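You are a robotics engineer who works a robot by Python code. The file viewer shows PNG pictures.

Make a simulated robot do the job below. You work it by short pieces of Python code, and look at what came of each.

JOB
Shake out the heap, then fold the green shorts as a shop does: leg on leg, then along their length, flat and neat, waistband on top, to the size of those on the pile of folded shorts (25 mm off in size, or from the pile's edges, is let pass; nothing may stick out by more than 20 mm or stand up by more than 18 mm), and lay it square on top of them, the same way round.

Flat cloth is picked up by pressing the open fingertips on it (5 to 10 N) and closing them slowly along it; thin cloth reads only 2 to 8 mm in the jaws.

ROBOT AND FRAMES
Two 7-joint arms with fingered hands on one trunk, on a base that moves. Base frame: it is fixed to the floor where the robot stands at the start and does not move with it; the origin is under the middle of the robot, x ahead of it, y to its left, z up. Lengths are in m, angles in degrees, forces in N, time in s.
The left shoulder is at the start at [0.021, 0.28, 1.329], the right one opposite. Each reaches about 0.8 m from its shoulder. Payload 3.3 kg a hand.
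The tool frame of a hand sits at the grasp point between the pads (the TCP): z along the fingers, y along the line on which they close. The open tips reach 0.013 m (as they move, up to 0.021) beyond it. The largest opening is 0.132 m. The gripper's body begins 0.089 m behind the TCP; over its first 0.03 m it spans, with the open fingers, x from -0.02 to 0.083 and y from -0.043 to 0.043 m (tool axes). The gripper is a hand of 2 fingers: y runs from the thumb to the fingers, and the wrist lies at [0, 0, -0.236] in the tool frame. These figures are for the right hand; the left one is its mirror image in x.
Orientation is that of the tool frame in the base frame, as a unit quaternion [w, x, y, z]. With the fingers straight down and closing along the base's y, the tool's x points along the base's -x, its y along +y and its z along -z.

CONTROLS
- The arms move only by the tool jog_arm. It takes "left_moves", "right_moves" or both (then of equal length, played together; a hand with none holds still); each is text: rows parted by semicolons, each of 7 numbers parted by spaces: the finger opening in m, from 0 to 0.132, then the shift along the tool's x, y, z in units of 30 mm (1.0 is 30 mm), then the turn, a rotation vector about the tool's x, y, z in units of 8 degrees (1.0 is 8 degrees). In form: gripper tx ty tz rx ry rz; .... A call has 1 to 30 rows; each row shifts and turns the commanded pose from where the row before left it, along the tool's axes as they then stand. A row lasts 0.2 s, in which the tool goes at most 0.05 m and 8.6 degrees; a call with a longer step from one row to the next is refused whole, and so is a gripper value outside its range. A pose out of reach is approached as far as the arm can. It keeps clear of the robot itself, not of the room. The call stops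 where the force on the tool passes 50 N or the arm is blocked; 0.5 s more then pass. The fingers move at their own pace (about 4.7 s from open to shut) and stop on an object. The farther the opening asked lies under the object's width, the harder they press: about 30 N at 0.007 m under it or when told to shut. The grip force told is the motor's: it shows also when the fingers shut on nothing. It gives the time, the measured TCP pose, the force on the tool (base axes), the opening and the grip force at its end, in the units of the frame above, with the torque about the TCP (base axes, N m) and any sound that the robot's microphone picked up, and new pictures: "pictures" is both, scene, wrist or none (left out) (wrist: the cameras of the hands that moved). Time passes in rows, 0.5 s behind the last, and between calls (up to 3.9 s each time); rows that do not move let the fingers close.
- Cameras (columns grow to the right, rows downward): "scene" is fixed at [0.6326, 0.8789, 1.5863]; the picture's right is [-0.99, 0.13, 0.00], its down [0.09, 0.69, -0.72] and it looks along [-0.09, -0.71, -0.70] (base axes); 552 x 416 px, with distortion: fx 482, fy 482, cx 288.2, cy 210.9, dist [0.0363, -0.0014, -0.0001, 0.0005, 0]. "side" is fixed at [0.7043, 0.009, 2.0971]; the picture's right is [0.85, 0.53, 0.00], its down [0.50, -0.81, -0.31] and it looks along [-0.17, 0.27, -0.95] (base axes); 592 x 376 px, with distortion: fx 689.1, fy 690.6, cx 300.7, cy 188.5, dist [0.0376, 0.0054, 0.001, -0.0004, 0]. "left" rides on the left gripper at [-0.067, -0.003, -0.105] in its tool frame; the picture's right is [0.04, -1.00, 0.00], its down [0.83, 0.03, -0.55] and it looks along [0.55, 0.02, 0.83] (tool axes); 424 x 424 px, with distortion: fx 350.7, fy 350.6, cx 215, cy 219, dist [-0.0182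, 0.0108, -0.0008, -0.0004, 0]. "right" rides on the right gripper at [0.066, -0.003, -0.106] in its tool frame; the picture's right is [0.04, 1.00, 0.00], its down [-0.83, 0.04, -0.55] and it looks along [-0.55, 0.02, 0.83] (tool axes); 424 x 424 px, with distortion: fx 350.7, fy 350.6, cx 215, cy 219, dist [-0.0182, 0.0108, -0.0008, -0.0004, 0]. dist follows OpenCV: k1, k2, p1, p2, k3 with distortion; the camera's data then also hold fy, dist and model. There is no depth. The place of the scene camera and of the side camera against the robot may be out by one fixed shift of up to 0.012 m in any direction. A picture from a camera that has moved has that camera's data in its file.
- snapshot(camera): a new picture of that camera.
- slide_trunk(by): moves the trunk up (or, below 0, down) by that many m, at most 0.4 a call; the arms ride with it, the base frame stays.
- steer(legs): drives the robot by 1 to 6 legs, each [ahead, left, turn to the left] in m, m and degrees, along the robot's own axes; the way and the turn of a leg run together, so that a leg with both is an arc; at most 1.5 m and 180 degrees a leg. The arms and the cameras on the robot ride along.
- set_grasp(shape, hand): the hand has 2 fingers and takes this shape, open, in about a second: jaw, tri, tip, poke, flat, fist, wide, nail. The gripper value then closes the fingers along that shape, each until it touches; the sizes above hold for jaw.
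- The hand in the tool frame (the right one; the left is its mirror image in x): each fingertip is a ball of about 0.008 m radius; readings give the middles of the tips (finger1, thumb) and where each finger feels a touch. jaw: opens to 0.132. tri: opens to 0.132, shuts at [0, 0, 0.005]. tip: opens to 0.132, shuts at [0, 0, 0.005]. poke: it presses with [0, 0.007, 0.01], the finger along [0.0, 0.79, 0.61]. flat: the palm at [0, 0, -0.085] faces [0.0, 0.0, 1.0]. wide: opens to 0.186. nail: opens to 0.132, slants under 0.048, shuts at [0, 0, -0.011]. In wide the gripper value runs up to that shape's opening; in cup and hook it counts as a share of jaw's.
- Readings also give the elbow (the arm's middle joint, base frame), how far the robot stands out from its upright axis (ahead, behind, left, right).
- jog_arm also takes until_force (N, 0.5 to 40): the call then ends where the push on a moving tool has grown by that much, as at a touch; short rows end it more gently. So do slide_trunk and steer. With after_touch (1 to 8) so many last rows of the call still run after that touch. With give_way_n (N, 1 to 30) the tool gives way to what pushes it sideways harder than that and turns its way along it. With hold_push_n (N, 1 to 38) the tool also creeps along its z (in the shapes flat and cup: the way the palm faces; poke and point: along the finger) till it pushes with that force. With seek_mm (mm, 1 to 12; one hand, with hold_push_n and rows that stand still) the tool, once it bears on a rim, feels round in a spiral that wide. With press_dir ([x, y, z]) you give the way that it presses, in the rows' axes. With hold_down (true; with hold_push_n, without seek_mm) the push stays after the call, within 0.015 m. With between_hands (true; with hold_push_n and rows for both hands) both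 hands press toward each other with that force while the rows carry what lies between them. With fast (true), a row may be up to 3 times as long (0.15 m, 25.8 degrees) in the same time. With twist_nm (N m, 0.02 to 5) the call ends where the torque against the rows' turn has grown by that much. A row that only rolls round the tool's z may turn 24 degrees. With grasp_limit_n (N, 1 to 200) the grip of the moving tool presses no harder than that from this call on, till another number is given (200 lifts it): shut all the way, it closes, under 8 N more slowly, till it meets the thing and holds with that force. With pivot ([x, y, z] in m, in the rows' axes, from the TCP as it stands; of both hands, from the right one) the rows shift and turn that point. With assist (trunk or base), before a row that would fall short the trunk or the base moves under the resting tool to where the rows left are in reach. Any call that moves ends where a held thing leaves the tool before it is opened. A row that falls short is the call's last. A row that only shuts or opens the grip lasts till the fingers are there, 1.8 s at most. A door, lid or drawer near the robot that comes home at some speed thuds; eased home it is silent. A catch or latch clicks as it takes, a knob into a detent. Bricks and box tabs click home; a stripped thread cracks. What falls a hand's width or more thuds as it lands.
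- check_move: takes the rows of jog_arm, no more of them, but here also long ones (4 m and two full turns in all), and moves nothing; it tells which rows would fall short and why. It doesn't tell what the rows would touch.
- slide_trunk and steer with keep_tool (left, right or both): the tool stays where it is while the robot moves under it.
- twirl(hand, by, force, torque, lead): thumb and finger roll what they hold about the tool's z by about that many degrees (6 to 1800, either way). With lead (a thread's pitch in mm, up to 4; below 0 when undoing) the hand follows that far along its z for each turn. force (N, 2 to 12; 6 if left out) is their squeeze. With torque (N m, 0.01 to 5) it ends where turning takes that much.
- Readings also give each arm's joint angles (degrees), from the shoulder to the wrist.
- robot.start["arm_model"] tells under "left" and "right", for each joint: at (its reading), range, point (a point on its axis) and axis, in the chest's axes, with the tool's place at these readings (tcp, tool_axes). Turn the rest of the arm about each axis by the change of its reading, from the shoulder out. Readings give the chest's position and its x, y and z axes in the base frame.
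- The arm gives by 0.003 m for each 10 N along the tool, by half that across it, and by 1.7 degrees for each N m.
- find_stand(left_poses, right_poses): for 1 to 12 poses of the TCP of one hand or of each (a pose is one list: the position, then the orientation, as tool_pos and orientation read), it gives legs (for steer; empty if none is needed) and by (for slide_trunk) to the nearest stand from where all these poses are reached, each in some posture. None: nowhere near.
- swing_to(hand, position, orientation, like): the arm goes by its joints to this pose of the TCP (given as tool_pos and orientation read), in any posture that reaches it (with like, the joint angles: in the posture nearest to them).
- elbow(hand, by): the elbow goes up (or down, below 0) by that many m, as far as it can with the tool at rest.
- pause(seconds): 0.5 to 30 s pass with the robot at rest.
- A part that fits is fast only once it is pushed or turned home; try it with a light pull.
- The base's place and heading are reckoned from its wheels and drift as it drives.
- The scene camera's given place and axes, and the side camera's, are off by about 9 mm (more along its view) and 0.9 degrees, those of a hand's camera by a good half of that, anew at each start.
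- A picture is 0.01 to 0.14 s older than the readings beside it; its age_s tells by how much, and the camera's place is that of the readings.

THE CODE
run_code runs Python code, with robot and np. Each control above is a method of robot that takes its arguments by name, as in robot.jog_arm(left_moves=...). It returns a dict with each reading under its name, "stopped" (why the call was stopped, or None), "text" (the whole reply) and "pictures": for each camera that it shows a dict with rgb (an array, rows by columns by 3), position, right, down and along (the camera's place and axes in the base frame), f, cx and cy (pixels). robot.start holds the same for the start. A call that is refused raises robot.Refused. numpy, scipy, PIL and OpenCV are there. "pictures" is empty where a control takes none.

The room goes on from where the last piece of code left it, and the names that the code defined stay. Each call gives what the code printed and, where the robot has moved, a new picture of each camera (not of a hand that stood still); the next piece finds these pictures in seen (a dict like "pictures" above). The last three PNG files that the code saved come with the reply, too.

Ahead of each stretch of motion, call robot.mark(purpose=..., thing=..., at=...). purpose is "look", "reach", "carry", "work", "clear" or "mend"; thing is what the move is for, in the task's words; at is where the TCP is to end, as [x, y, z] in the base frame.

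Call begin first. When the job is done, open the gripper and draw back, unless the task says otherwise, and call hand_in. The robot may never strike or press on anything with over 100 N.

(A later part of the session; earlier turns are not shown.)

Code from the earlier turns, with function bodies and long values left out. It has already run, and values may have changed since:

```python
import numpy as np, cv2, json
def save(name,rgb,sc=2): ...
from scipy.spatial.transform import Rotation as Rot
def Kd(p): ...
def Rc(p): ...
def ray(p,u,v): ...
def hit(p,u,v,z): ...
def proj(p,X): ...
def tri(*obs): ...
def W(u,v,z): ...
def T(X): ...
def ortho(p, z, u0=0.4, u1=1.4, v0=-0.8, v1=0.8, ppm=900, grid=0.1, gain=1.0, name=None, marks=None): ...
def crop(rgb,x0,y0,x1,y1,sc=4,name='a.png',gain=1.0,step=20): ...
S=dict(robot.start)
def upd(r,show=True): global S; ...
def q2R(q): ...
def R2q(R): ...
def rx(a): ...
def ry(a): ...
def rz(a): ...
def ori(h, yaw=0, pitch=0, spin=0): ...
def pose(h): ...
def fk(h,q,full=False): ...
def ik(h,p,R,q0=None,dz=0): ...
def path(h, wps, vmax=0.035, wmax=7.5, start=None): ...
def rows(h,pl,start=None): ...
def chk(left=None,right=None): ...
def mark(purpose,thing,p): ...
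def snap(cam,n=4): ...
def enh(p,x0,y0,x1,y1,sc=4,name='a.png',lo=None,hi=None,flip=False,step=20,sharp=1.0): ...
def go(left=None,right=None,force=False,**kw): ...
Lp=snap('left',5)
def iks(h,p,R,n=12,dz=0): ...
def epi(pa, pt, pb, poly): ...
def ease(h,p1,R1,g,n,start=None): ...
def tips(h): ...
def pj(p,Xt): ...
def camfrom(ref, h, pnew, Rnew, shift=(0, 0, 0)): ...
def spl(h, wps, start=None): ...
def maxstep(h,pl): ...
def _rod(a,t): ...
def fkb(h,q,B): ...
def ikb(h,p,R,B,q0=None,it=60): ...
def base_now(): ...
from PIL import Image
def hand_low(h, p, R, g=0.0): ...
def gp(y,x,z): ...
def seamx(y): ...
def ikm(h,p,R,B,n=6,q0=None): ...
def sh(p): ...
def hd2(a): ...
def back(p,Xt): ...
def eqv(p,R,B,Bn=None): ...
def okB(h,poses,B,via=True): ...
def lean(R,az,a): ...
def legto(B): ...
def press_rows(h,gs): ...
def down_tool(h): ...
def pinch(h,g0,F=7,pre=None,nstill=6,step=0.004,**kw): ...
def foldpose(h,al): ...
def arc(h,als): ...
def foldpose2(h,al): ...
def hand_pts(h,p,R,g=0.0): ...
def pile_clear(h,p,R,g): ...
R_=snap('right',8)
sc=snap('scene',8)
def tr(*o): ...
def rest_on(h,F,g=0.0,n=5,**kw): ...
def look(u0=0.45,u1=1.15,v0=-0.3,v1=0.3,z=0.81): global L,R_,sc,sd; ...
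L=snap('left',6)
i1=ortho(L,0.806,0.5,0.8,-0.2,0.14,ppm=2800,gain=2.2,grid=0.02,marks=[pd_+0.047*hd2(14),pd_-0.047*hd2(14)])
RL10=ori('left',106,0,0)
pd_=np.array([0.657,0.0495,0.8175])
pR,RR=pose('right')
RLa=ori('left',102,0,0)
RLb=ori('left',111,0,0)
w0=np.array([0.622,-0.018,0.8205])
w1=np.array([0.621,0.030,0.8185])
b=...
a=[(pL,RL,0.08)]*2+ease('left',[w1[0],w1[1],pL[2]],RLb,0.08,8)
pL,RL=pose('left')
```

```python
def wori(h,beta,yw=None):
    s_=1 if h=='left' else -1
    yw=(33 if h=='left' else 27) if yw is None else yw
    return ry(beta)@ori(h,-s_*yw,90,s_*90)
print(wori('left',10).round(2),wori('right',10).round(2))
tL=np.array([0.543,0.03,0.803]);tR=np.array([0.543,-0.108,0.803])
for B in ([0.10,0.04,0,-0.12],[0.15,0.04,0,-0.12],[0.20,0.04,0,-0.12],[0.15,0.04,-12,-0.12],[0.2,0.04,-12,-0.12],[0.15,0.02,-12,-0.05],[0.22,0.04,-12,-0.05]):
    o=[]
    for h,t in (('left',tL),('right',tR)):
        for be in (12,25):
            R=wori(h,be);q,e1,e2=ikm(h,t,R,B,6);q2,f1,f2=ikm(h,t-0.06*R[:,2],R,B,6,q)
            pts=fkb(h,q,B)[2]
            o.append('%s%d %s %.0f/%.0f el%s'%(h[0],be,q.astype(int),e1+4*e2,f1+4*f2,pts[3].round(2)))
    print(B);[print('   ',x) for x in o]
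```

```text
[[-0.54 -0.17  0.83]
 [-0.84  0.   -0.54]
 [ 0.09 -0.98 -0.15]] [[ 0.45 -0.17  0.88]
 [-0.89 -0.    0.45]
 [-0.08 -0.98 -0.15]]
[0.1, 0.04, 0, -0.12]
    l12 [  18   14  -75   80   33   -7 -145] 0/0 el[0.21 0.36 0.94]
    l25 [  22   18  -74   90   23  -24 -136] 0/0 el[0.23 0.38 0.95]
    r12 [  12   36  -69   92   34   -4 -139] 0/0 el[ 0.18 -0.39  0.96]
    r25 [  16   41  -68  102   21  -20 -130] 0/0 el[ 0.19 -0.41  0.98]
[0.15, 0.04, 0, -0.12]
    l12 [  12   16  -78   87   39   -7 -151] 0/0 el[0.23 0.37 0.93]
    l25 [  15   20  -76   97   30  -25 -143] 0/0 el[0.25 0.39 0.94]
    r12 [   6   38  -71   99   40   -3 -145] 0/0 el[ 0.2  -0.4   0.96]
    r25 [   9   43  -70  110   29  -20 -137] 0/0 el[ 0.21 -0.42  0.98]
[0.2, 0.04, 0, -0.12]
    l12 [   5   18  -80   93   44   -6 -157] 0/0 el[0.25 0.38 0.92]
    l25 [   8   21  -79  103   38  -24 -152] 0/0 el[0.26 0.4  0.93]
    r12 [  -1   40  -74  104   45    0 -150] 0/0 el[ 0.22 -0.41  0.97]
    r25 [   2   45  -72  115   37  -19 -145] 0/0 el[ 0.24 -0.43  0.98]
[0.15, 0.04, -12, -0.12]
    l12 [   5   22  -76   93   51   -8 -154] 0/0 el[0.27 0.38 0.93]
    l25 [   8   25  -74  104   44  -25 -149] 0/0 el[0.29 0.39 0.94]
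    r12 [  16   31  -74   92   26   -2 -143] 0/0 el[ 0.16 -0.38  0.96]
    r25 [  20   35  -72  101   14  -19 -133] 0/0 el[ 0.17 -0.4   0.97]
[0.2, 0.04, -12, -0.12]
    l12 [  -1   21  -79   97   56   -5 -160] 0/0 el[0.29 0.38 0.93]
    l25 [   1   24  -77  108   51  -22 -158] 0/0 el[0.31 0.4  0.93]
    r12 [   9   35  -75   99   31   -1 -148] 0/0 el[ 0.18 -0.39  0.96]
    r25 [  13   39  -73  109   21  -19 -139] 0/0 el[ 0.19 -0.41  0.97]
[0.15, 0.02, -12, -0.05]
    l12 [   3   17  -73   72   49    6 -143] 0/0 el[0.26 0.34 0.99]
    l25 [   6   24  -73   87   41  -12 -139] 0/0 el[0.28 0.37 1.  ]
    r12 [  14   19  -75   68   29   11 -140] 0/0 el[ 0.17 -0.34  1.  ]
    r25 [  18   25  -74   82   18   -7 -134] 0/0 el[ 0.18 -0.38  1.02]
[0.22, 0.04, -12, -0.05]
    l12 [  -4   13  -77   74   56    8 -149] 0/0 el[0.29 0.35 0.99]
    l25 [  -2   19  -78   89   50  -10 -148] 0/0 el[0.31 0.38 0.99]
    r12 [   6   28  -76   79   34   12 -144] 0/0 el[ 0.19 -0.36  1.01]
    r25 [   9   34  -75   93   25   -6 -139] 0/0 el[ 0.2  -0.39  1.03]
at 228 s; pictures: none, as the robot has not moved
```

```python
def wori(h,beta,yaw):   # level fingers along heading yaw, closing upright, nose down by beta about the table's v
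    return ry(beta)@ori(h,yaw,90,-90)
B3=[0.15,0.04,-10,-0.06]
RwL=rz(-10)@wori('left',12,-30);RwR=rz(-10)@wori('right',12,30)
preL=tL-0.07*RwL[:,2]+[0,0,-0.005];preR=tR-0.07*RwR[:,2]+[0,0,-0.008]
for h,p,R in (('left',preL,RwL),('right',preR,RwR)):
    q,e1,e2=ikm(h,p,R,B3,6,np.array(S[h+'_joint angles']));print(h,p.round(3),q,e1,e2,fkb(h,q,B3)[2][[3,5]].round(2))
print(okB('left',[(preL+[0.05,0,0.1],lean(ori('left',111,0,0),-40,10)),(preL+[0.03,0,0.05],ori('left',-40,45,205)),(preL,RwL),(tL,RwL)],B3))
print(okB('right',[(preR+[0.03,0,0.05],ori('right',10,50,-60)),(preR,RwR),(tR,RwR)],B3))
```

```text
left [0.491 0.075 0.811] [ 12.  28. -99.  83.  62.  -1.  42.] 0.0 0.0 [[0.29 0.41 1.  ]
 [0.31 0.23 0.85]]
right [ 0.479 -0.132  0.808] [  21.   28. -110.   79.   66.   -6. -129.] 0.0 0.0 [[ 0.19 -0.37  1.01]
 [ 0.26 -0.21  0.85]]
ok
ok
at 228 s; pictures: scene, side
```

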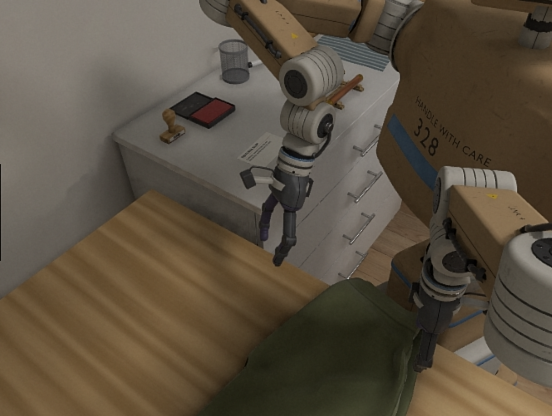

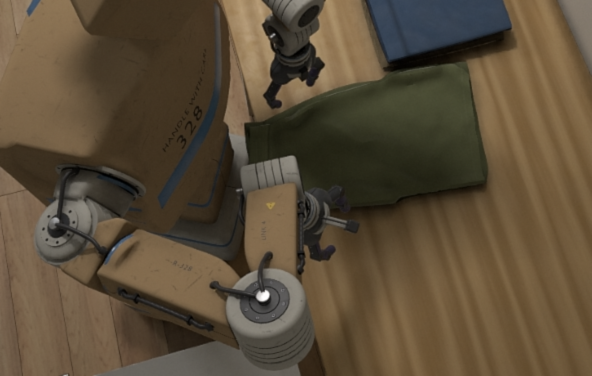

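```python
mark('reach','green shorts: folded waistband, both ends',preL)
lg=legto(B3);print(lg)
r=robot.steer(legs=[lg]);upd(r)
if r['stopped'] is None:
    r=robot.slide_trunk(by=0.06);upd(r)
print(base_now())
sd=snap('side',6); sc=snap('scene',6)
ortho(sd,0.808,0.42,1.08,-0.3,0.25,ppm=1500,gain=1.8,name='a_o.png',grid=0.05)
enh(sc,190,250,470,416,sc=4,name='a_e2.png',lo=15,hi=110,step=10)
```

```text
[-0.2104, -0.0704, 17.2]
stopped: None t 230.3
left uvz [0.3953 0.1381 0.8985] F [-0.  -0.3  0.8] w 0.0598 gf 0.1 q [105.3, 9.0, -106.3, 138.8, -70.7, -1.3, 85.9]
right uvz [ 0.4816 -0.1398  0.9369] F [-0.  -0.4  0. ] w 0.0595 gf 0.1 q [110.8, 18.0, -109.5, 133.5, -67.9, -19.4, -57.1]
stopped: None t 231.6
left uvz [0.3956 0.1384 0.9587] F [-0.2 -0.3  0.8] w 0.0598 gf 0.1 q [95.2, 11.2, -95.7, 138.4, -83.6, -0.8, 85.2]
right uvz [ 0.4816 -0.1399  0.9968] F [ 0.3 -0.3 -0.1] w 0.0595 gf 0.0 q [97.8, 20.8, -94.2, 132.7, -83.8, -20.3, -58.5]
[np.float64(0.15146130216113282), np.float64(0.04274639104829818), -9.599999999999994, -0.058599999999999985]
at 232 s; pictures: scene, right, left, side, a_o.png, a_e2.png
```

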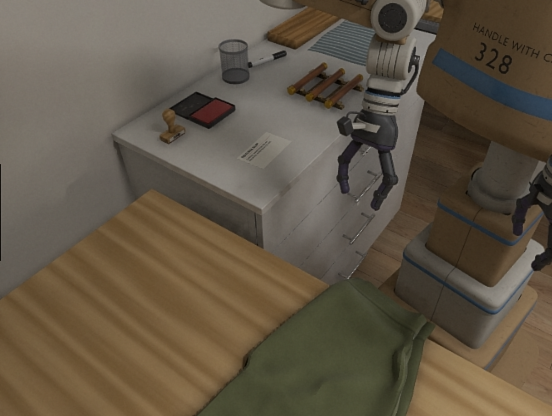

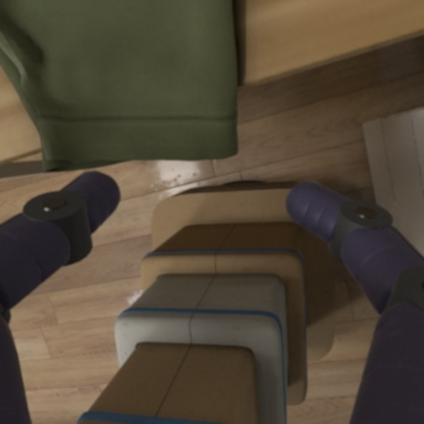

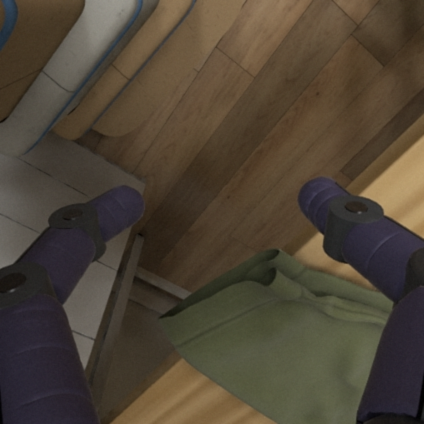

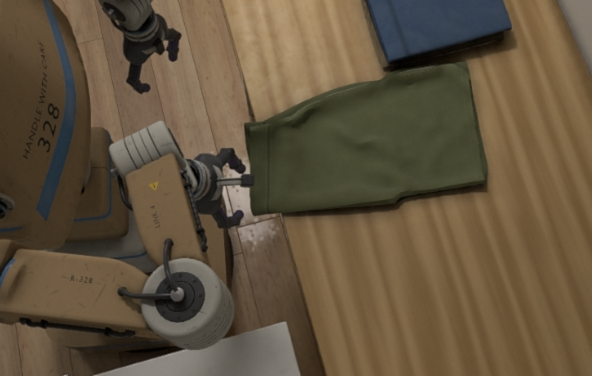

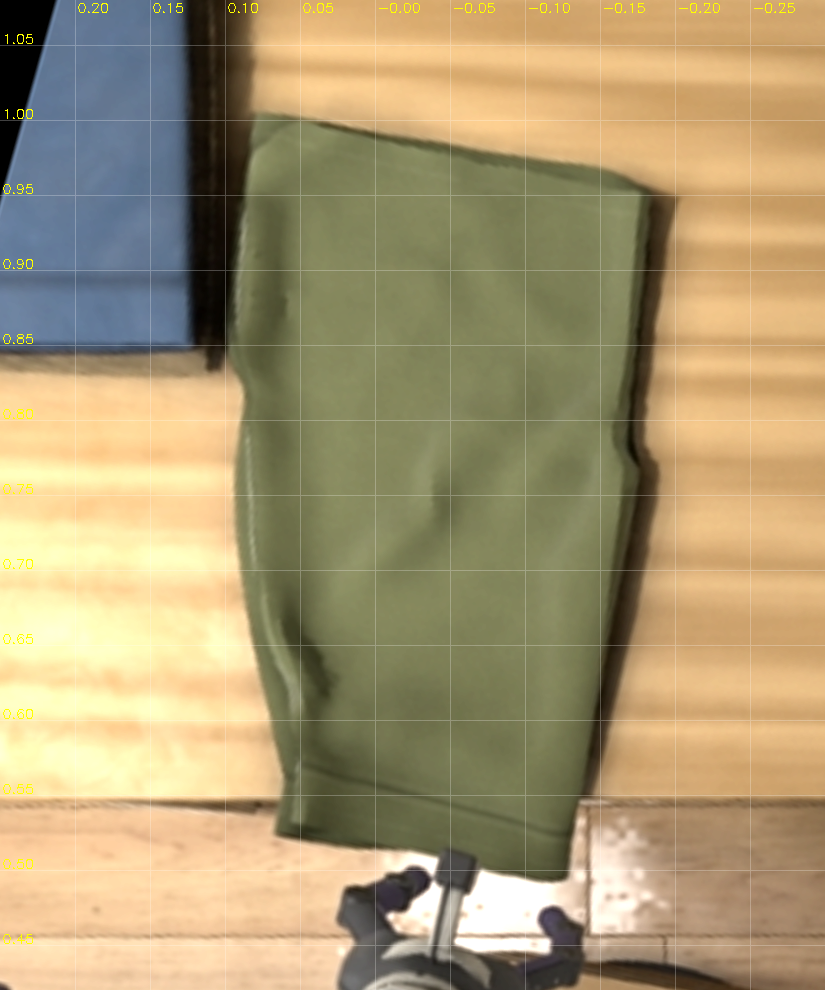

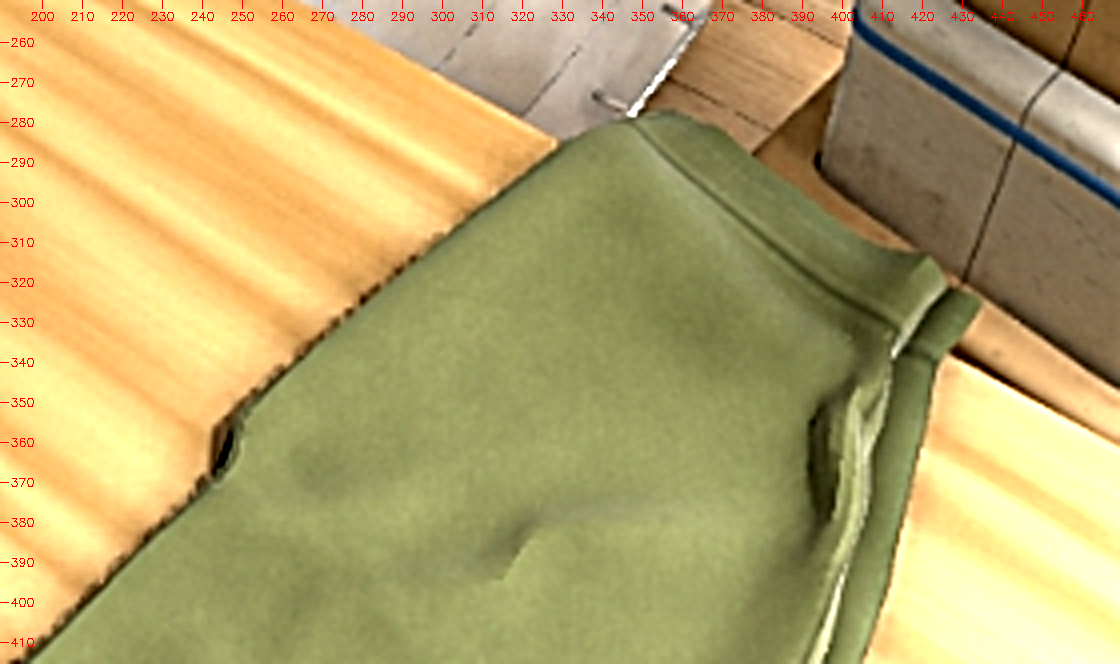

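```python
preL=tL-0.075*RwL[:,2]+[0,0,-0.012];preR=tR-0.095*RwR[:,2]+[0,0,-0.02]
def slerp(R0,R1,t): return R0@Rot.from_rotvec(Rot.from_matrix(R0.T@R1).as_rotvec()*t).as_matrix()
pL,RL=pose('left');pR,RR=pose('right')
print(np.degrees(Rot.from_matrix(RL.T@RwL).magnitude()),np.degrees(Rot.from_matrix(RR.T@RwR).magnitude()))
def blend(h,pts,R1,g,n,start=None):
    # eased bezier through control points with slerp
    p,R=pose(h) if start is None else start[:2];P=[p]+[np.array(x,float) for x in pts];o=[]
    for i in range(1,n+1):
        t=i/n;s_=0.75*t+0.25*(0.5-0.5*np.cos(np.pi*t)) if False else (t-0.6*np.sin(2*np.pi*t)/(2*np.pi))
        Q=list(P)
        while len(Q)>1: Q=[Q[k]*(1-s_)+Q[k+1]*s_ for k in range(len(Q)-1)]
        o.append((Q[0],slerp(R,R1,s_),g))
    return o
a=blend('left',[(0.43,0.13,0.83),preL],RwL,0.06,22);b=blend('right',[(0.43,-0.15,0.85),preR],RwR,0.06,22)
print(chk(a,b)['text'][:400])
for h,pp in (('left',a),('right',b)):
    q=np.array(S[h+'_joint angles'])
    for x in pp[3::4]+[pp[-1]]:
        q,e1,e2=ikb(h,x[0],x[1],base_now(),q);print(h,q,e1,fkb(h,q,base_now())[2][3].round(2))
```

```text
125.74396506896814 78.95330437782886
every row is in reach
left fingertips at the last pose, as now bent (base frame): [[0.284, 0.416, 0.841], [0.271, 0.406, 0.766]]
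right fingertips at the last pose, as now bent (base frame): [[0.408, 0.238, 0.762], [0.421, 0.248, 0.838]]
every row is in reach
left fingertips at the last pose, as now bent (base frame): [[0.284, 0.416, 0.841], [0.271, 0.406, 0.766]]
right fingertips at the last pose, as now bent (base frame): [[0.408, 0.238, 0.762], [0.421, 0.248, 0.838]]
left [ 89.  22. -99. 138. -78. -13.  81.] 0.0 [0.51 0.35 1.26]
left [ 69.  44. -97. 136. -56. -32.  62.] 0.0 [0.46 0.46 1.18]
left [ 33.  57. -94. 123.   4. -26.  21.] 0.0 [0.35 0.52 1.12]
left [ 13.  44. -91. 103.  37.  -6.  24.] 0.0 [0.3  0.48 1.05]
left [  6.  32. -86.  88.  48.   4.  34.] 0.0 [0.27 0.44 1.01]
left [  4.  28. -84.  83.  51.   6.  37.] 0.0 [0.26 0.42 1.  ]
right [ 91.  26. -98. 135. -78. -33. -59.] 0.0 [ 0.38 -0.39  1.27]
right [ 66.  44. -95. 136. -48. -56. -92.] 0.1 [ 0.3  -0.45  1.17]
right [  24.   51.  -93.  123.   31.  -35. -160.] 0.1 [ 0.17 -0.46  1.08]
right [  13.   42.  -92.  102.   47.   -9. -151.] 0.1 [ 0.14 -0.42  1.04]
right [   8.   34.  -90.   87.   53.    3. -141.] 0.1 [ 0.13 -0.38  1.01]
right [   6.   32.  -89.   82.   55.    6. -137.] 0.0 [ 0.13 -0.37  1.01]
at 232 s; pictures: scene, side
```

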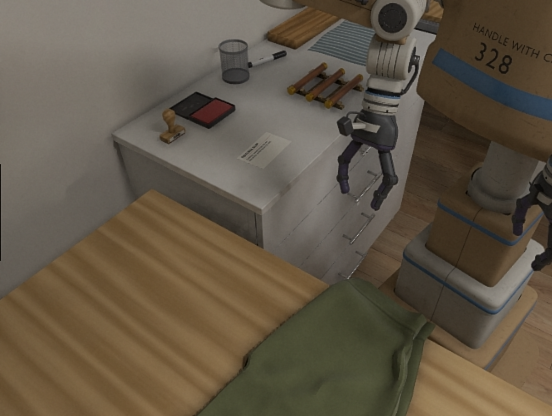

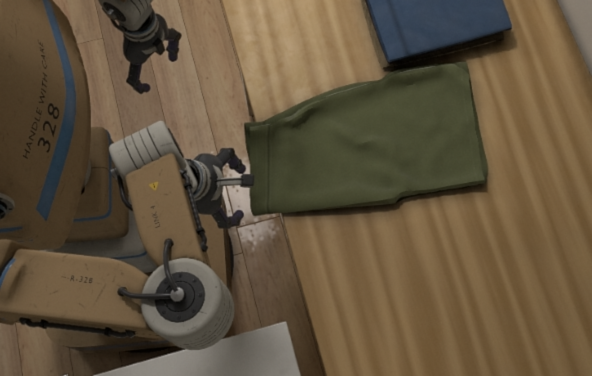

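```python
names=[k for k,v in globals().items() if isinstance(v,dict) and 'rgb' in v and 'position' in v]
print([(k,T(np.array(globals()[k]['position'])).round(2).tolist(),T(np.array(globals()[k]['along'])).round(2).tolist()) for k in names])
st_=robot.start['pictures'];print({k:(T(np.array(v['position'])).round(2),T(np.array(v['along'])).round(2)) for k,v in st_.items()})
ims=[st_[k]['rgb'] for k in ('left','right') if k in st_]+[Lp['rgb']]
Image.fromarray(np.clip(np.hstack(ims)*1.6,0,255).astype(np.uint8)).save('a_w.png')
```

```text
[('sc', [1.07, 0.13, 1.59], [-0.59, -0.41, -0.7]), ('sd', [0.48, -0.51, 2.1], [0.08, 0.3, -0.95]), ('L0', [0.45, -0.05, 1.17], [-0.36, 0.42, -0.83]), ('R1c', [0.62, 0.02, 1.27], [0.55, 0.02, -0.83]), ('R2c', [0.61, -0.27, 1.08], [0.55, 0.02, -0.83]), ('sd1', [0.48, -0.51, 2.1], [0.08, 0.3, -0.95]), ('sc1', [1.07, 0.13, 1.59], [-0.59, -0.41, -0.7]), ('sc2', [1.07, 0.13, 1.59], [-0.59, -0.41, -0.7]), ('Rb', [0.75, -0.44, 1.15], [0.29, 0.67, -0.68]), ('Lp', [0.86, 0.24, 1.24], [0.16, -0.12, -0.98]), ('Rs', [0.68, -0.26, 1.26], [0.77, 0.38, -0.52]), ('La', [0.74, 0.19, 1.33], [0.05, -0.84, -0.54]), ('Sa', [1.07, 0.13, 1.59], [-0.59, -0.41, -0.7]), ('Ra', [0.69, -0.2, 1.44], [0.93, 0.34, -0.12]), ('Da', [0.48, -0.51, 2.1], [0.08, 0.3, -0.95]), ('Lb', [0.78, 0.18, 1.56], [-0.27, -0.84, -0.48]), ('Sb', [1.07, 0.13, 1.59], [-0.59, -0.41, -0.7]), ('Db', [0.48, -0.51, 2.1], [0.08, 0.3, -0.95]), ('Ro', [0.72, -0.39, 1.14], [0.11, 0.96, 0.27]), ('Rc2', [0.81, -0.16, 1.15], [-0.55, 0.61, 0.56]), ('Rc3', [0.8, -0.1, 1.2], [-0.55, 0.61, 0.56]), ('RbOld', [0.73, -0.21, 1.01], [0.01, 0.32, 0.95]), ('L', [0.61, 0.12, 1.0], [0.18, -0.53, -0.83]), ('R_', [0.64, -0.26, 1.06], [-0.07, 0.28, -0.96]), ('Lflat', [0.83, 0.16, 1.13], [-0.08, -0.41, -0.91]), ('Rflat',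 [0.67, -0.39, 1.17], [-0.2, 0.22, -0.95]), ('sdflat', [0.48, -0.51, 2.1], [0.08, 0.3, -0.95]), ('scflat', [1.07, 0.13, 1.59], [-0.59, -0.41, -0.7])]
{'scene': (array([1.07, 0.13, 1.59]), array([-0.59, -0.41, -0.7 ])), 'right': (array([ 0.2 , -0.2 ,  1.27]), array([ 0.39, -0.39, -0.83])), 'left': (array([ 0.45, -0.05,  1.17]), array([-0.36,  0.42, -0.83])), 'side': (array([ 0.48, -0.51,  2.1 ]), array([ 0.08,  0.3 , -0.95]))}
at 232 s; pictures: a_w.png
```

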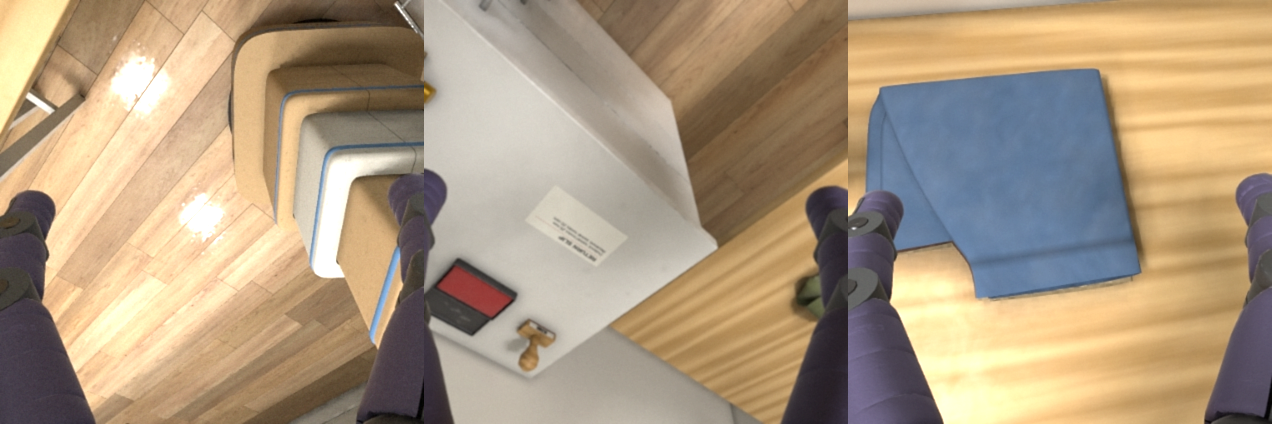

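```python
ims=[globals()[k]['rgb'] for k in ('Rb','Ro','Rs')]
Image.fromarray(np.clip(np.hstack(ims)*1.6,0,255).astype(np.uint8)).resize((1908,636),Image.LANCZOS).save('a_w.png')
i1=ortho(Lp,0.845,0.78,1.16,0.04,0.46,ppm=2200,gain=1.5,grid=0.02);Image.fromarray(i1).save('a_o.png')
```

```text
at 232 s; pictures: a_w.png, a_o.png
```

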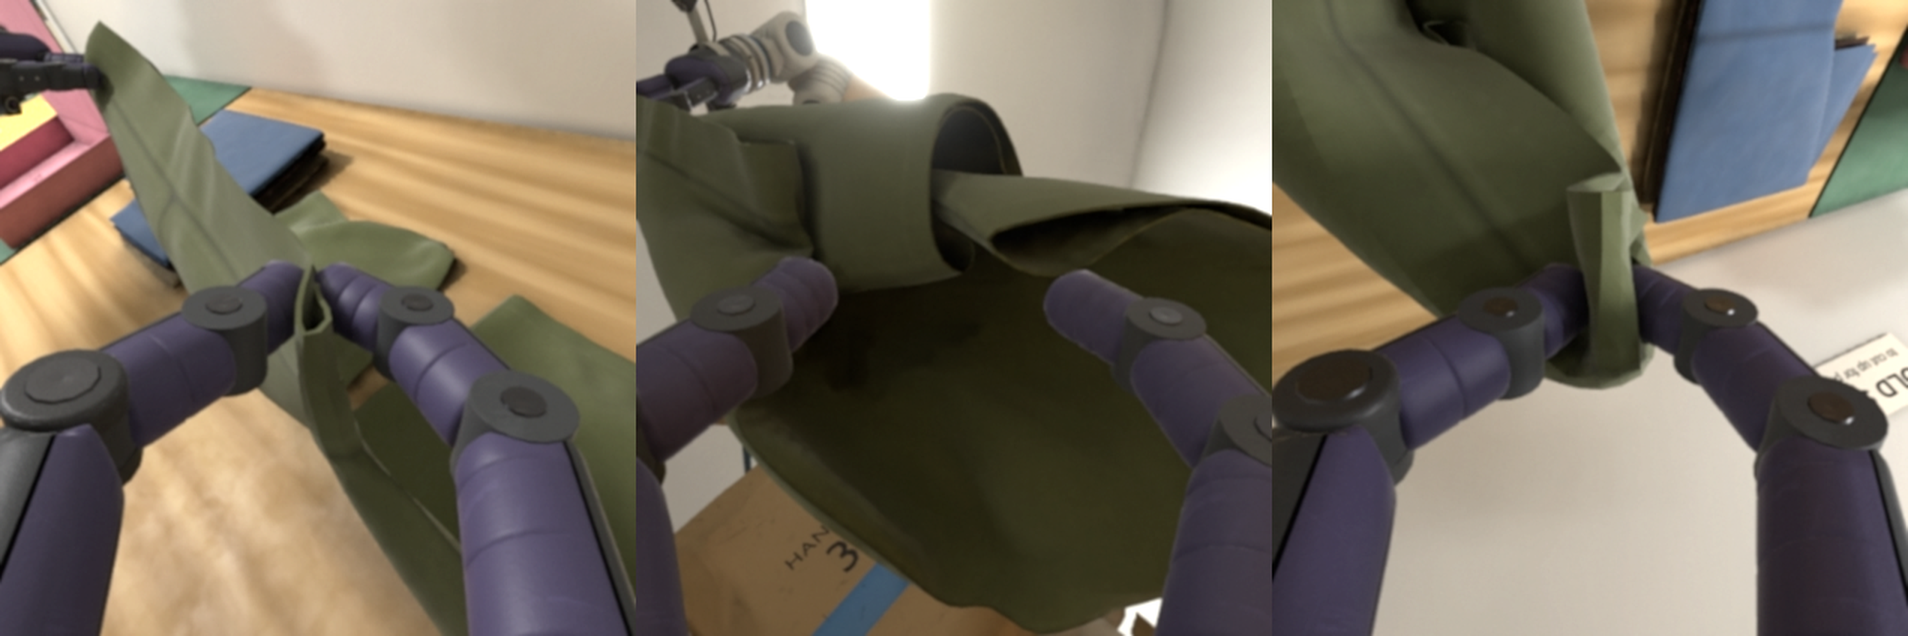

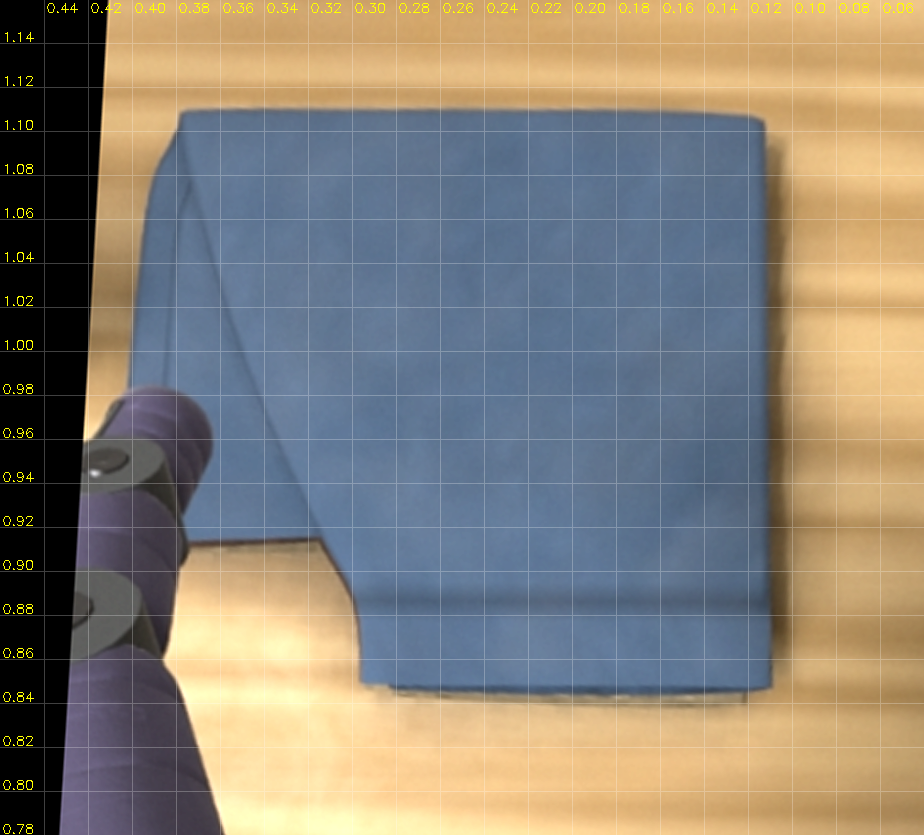

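```python
mark('reach','green shorts: folded waistband, both ends',preL)
r=go(a,b)
L=snap('left',6); R_=snap('right',6); sd=snap('side',6); sc=snap('scene',6)
# show the wrist pictures upright
def upr(p,gain=2.2,sc_=2):
    im=np.clip(p['f32']*gain,0,255).astype(np.uint8);im=cv2.resize(im,None,fx=sc_,fy=sc_,interpolation=cv2.INTER_CUBIC)
    for k in range(0,424,20):
        cv2.line(im,(k*sc_,0),(k*sc_,8),(255,0,0),1);cv2.line(im,(0,k*sc_),(8,k*sc_),(255,0,0),1)
        if k%40==0: cv2.putText(im,str(k),(k*sc_-10,22),0,0.45,(255,0,0),1);cv2.putText(im,str(k),(10,k*sc_+4),0,0.45,(255,0,0),1)
    return im
Image.fromarray(np.hstack([upr(L),upr(R_)])).save('a_w.png')
print(np.array(L['right']).round(2),np.array(R_['right']).round(2),T(np.array(S['left_elbow'])),T(np.array(S['right_elbow'])))
```

```text
Traceback (most recent call last):
  File "code107", line 3, in <module>
    r=go(a,b)
  File "code15", line 12, in go
    return _go(left,right,**kw)
  File "code8", line 72, in go
    r=robot.jog_arm(**k);i+=m
Refused: row 10 steps farther than a row can; nothing moved
at 232 s; pictures: scene, side
```

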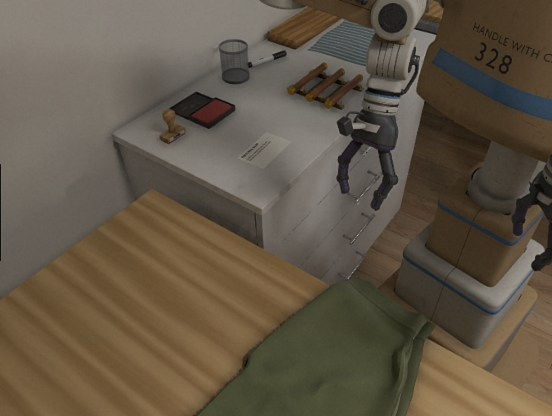

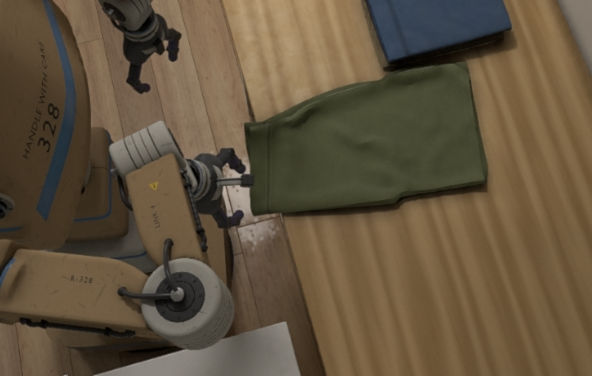

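```python
a=blend('left',[(0.43,0.13,0.83),preL],RwL,0.06,25);b=blend('right',[(0.43,-0.15,0.85),preR],RwR,0.06,25)
mark('reach','green shorts: folded waistband, both ends',preL)
r=go(a,b)
L=snap('left',6); R_=snap('right',6); sd=snap('side',6); sc=snap('scene',6)
def upr(p,gain=2.2,sc_=2):
    im=np.clip(p['f32']*gain,0,255).astype(np.uint8);im=cv2.resize(im,None,fx=sc_,fy=sc_,interpolation=cv2.INTER_CUBIC)
    for k in range(0,424,20):
        cv2.line(im,(k*sc_,0),(k*sc_,8),(255,0,0),1);cv2.line(im,(0,k*sc_),(8,k*sc_),(255,0,0),1)
        if k%40==0: cv2.putText(im,str(k),(k*sc_-10,22),0,0.45,(255,0,0),1);cv2.putText(im,str(k),(10,k*sc_+4),0,0.45,(255,0,0),1)
    return im
Image.fromarray(np.hstack([upr(L),upr(R_)])).save('a_w.png')
print(np.array(L['right']).round(2),np.array(R_['right']).round(2),T(np.array(S['left_elbow'])),T(np.array(S['right_elbow'])))
```

```text
stopped: None t 237.1
left uvz [0.4869 0.0782 0.8042] F [-2.9 -1.7  1.2] w 0.0601 gf 0.1 q [4.6, 27.7, -87.4, 83.3, 53.8, 5.2, 36.7]
right uvz [ 0.4554 -0.1405  0.8004] F [-0.4 -0.5  0.2] w 0.06 gf 0.1 q [5.8, 31.8, -88.6, 82.2, 55.4, 7.1, -137.8]
[-0.17 -0.08 -0.98] [-0.13 -0.14 -0.98] [0.26312842 0.41969922 1.001     ] [ 0.13022572 -0.369684    1.01      ]
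at 237 s; pictures: scene, right, left, side, a_w.png
```

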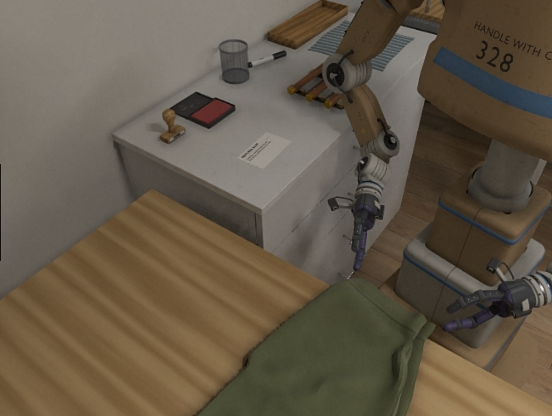

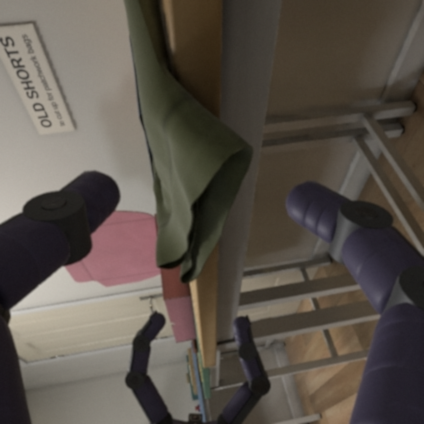

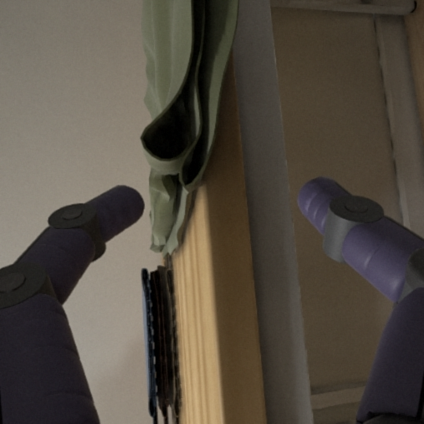

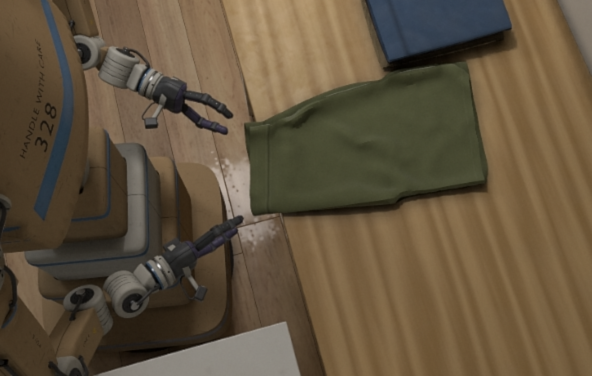

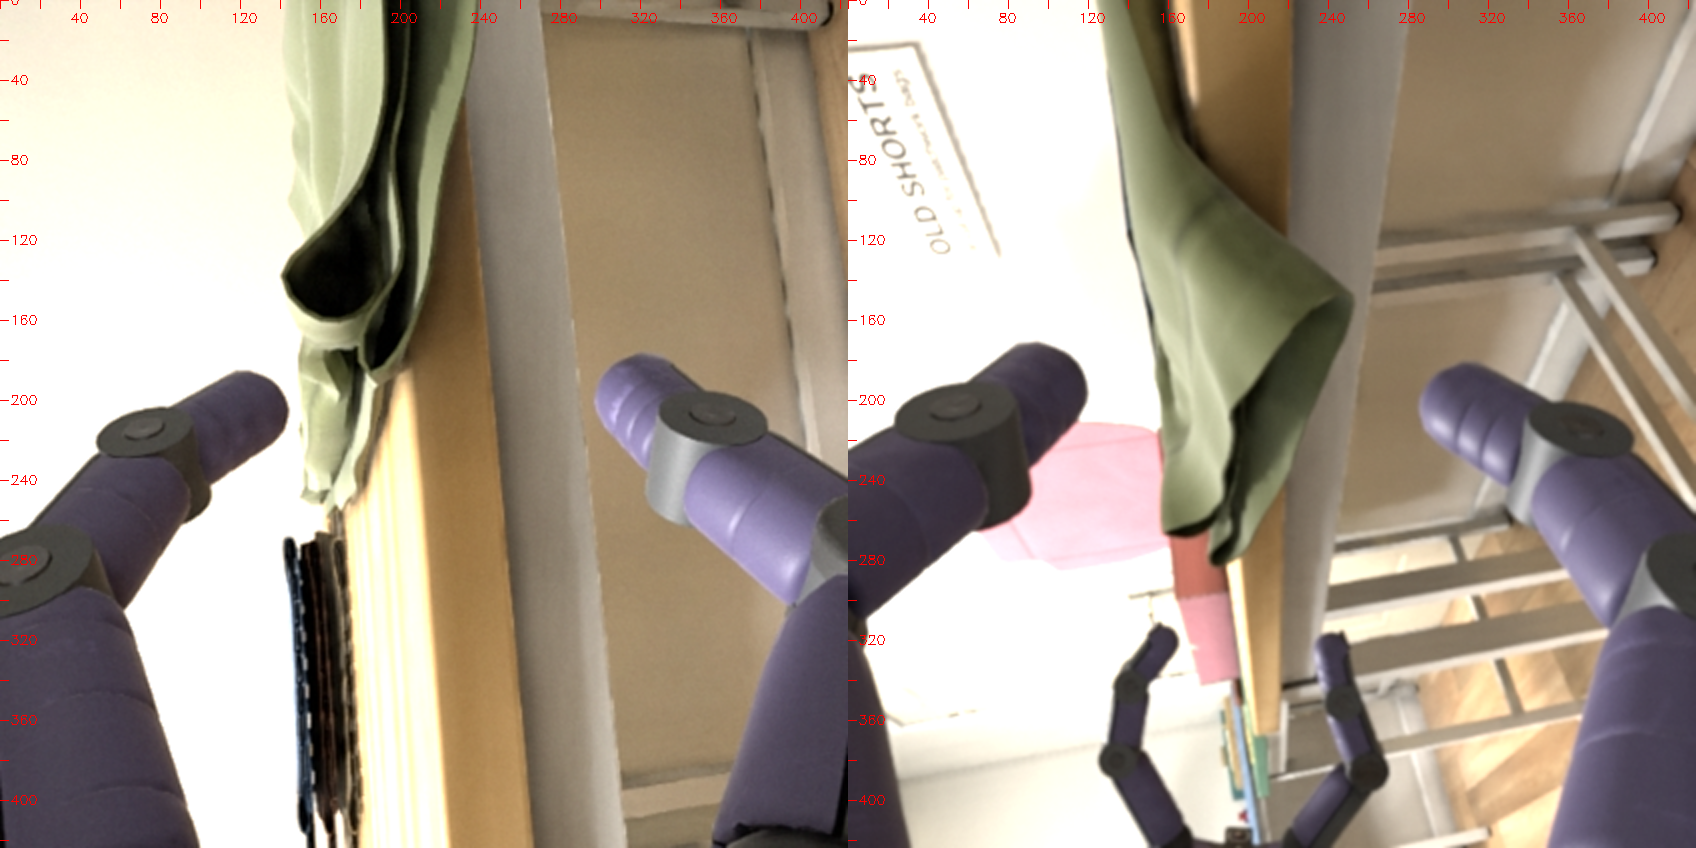

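```python
print('top loop apex',tr((L,141,137),(R_,157,264)))
print('top loop outer',tr((L,165,160),(R_,170,268)))
print('lower corner',tr((L,186,190),(R_,184,282)),tr((L,186,190),(sd,246,124)))
print('centre corner',tr((R_,252,148),(sd,254,215)))
print('band line at fold',tr((R_,185,100),(sd,270,214)))
# table edge from left camera: top edge px
for px in ((215,300),(220,400),(208,200)):
    d=T(ray(L,*px)) if np.ndim(ray(L,*px))==1 else T(ray(L,*px)[1]);o=T(np.array(L['position']));t=(0.557-o[0])/d[0];print('edge',(o+t*d).round(4))
enh(R_,130,60,280,300,sc=4,name='a_e.png',lo=5,hi=90,step=10)
enh(L,120,0,260,260,sc=4,name='a_e2.png',lo=5,hi=110,step=10)
for px in ((200,200),(190,240),(225,160)):
    d=T(ray(R_,*px)) if np.ndim(ray(R_,*px))==1 else T(ray(R_,*px)[1]);o=T(np.array(R_['position']));print(px,[(o+(u-o[0])/d[0]*d).round(3) for u in (0.51,0.53)])
```

```text
top loop apex (array([0.5382, 0.0313, 0.8327]), array([0.0037, 0.0037]))
top loop outer (array([0.5386, 0.0434, 0.8219]), array([0.0043, 0.0043]))
lower corner (array([0.5309, 0.0608, 0.8122]), array([0.0034, 0.0034])) (array([0.5267, 0.062 , 0.8094]), array([0.0002, 0.0002]))
centre corner (array([ 0.4987, -0.1215,  0.775 ]), array([0.0046, 0.0046]))
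band line at fold (array([ 0.5275, -0.1343,  0.8021]), array([0.0024, 0.0024]))
edge [0.557  0.1171 0.7941]
edge [0.557  0.1692 0.7953]
edge [0.557  0.0618 0.794 ]
(200, 200) [array([ 0.51 , -0.082,  0.799]), array([ 0.53 , -0.057,  0.797])]
(190, 240) [array([ 0.51 , -0.041,  0.807]), array([ 0.53 , -0.011,  0.806])]
(225, 160) [array([ 0.51 , -0.111,  0.785]), array([ 0.53 , -0.091,  0.78 ])]
at 237 s; pictures: a_e.png, a_e2.png
```

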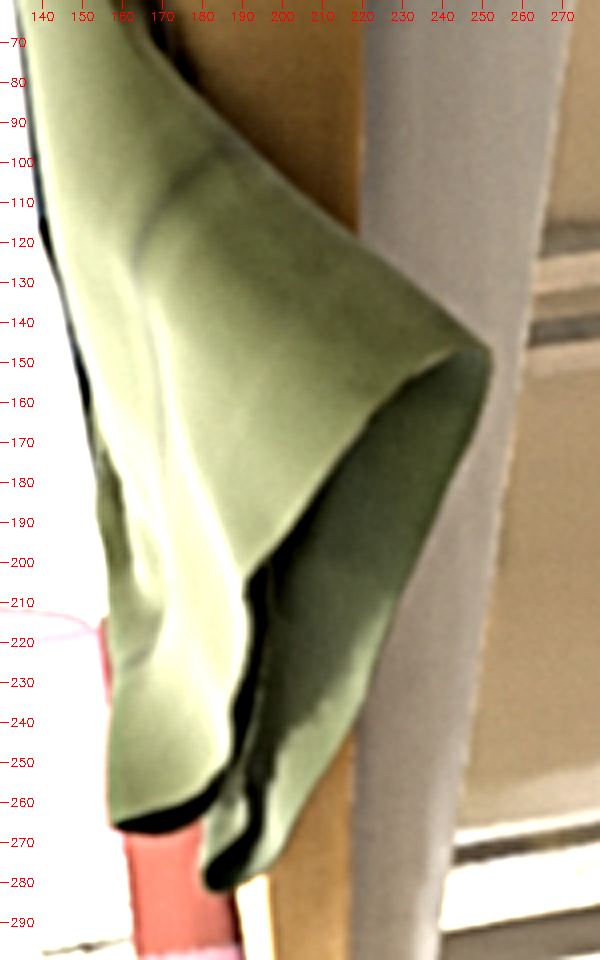

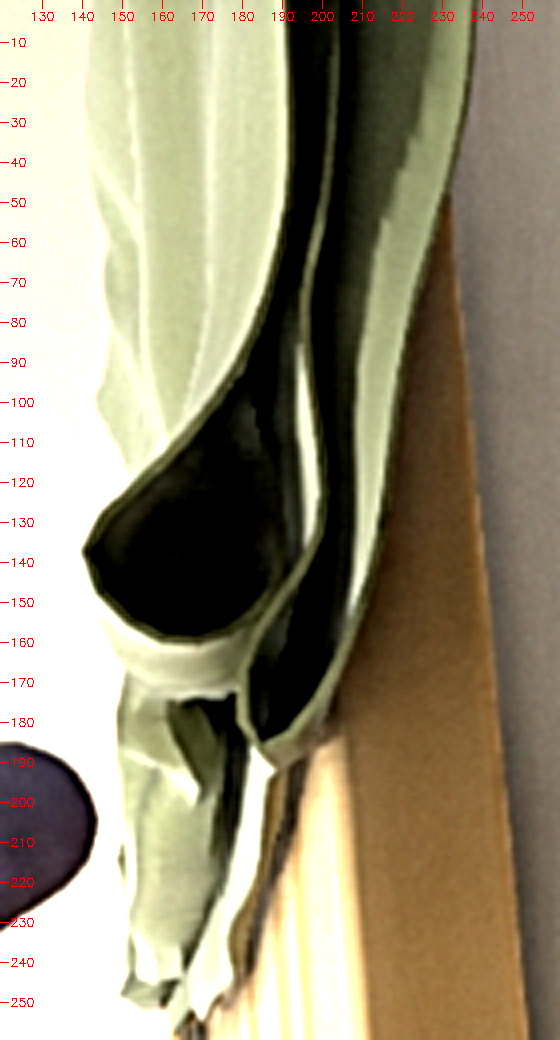

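```python
a=spl('left',[(np.array([0.512,0.055,0.811]),RwL,0.06,2),(np.array([0.538,0.032,0.812]),RwL,0.06,3)])
b=spl('right',[(np.array([0.495,-0.123,0.791]),RwR,0.06,2),(np.array([0.524,-0.111,0.796]),RwR,0.06,3)])
mark('reach','green shorts: grip the folded waistband at both ends',[0.546,0.027,0.82])
r=go(a,b)
L=snap('left',4); R_=snap('right',4)
Image.fromarray(np.hstack([upr(L),upr(R_)])).save('a_w.png')
```

```text
stopped: None t 238.5
left uvz [0.5381 0.0321 0.8128] F [-2.9 -1.7  1.4] w 0.0601 gf 0.1 q [10.5, 20.9, -83.5, 78.2, 47.4, 1.2, 38.3]
right uvz [ 0.5242 -0.1111  0.7963] F [-0.2 -0.5  0. ] w 0.06 gf 0.0 q [12.5, 23.4, -85.3, 73.3, 48.1, 4.0, -135.3]
at 239 s; pictures: scene, right, left, side, a_w.png
```

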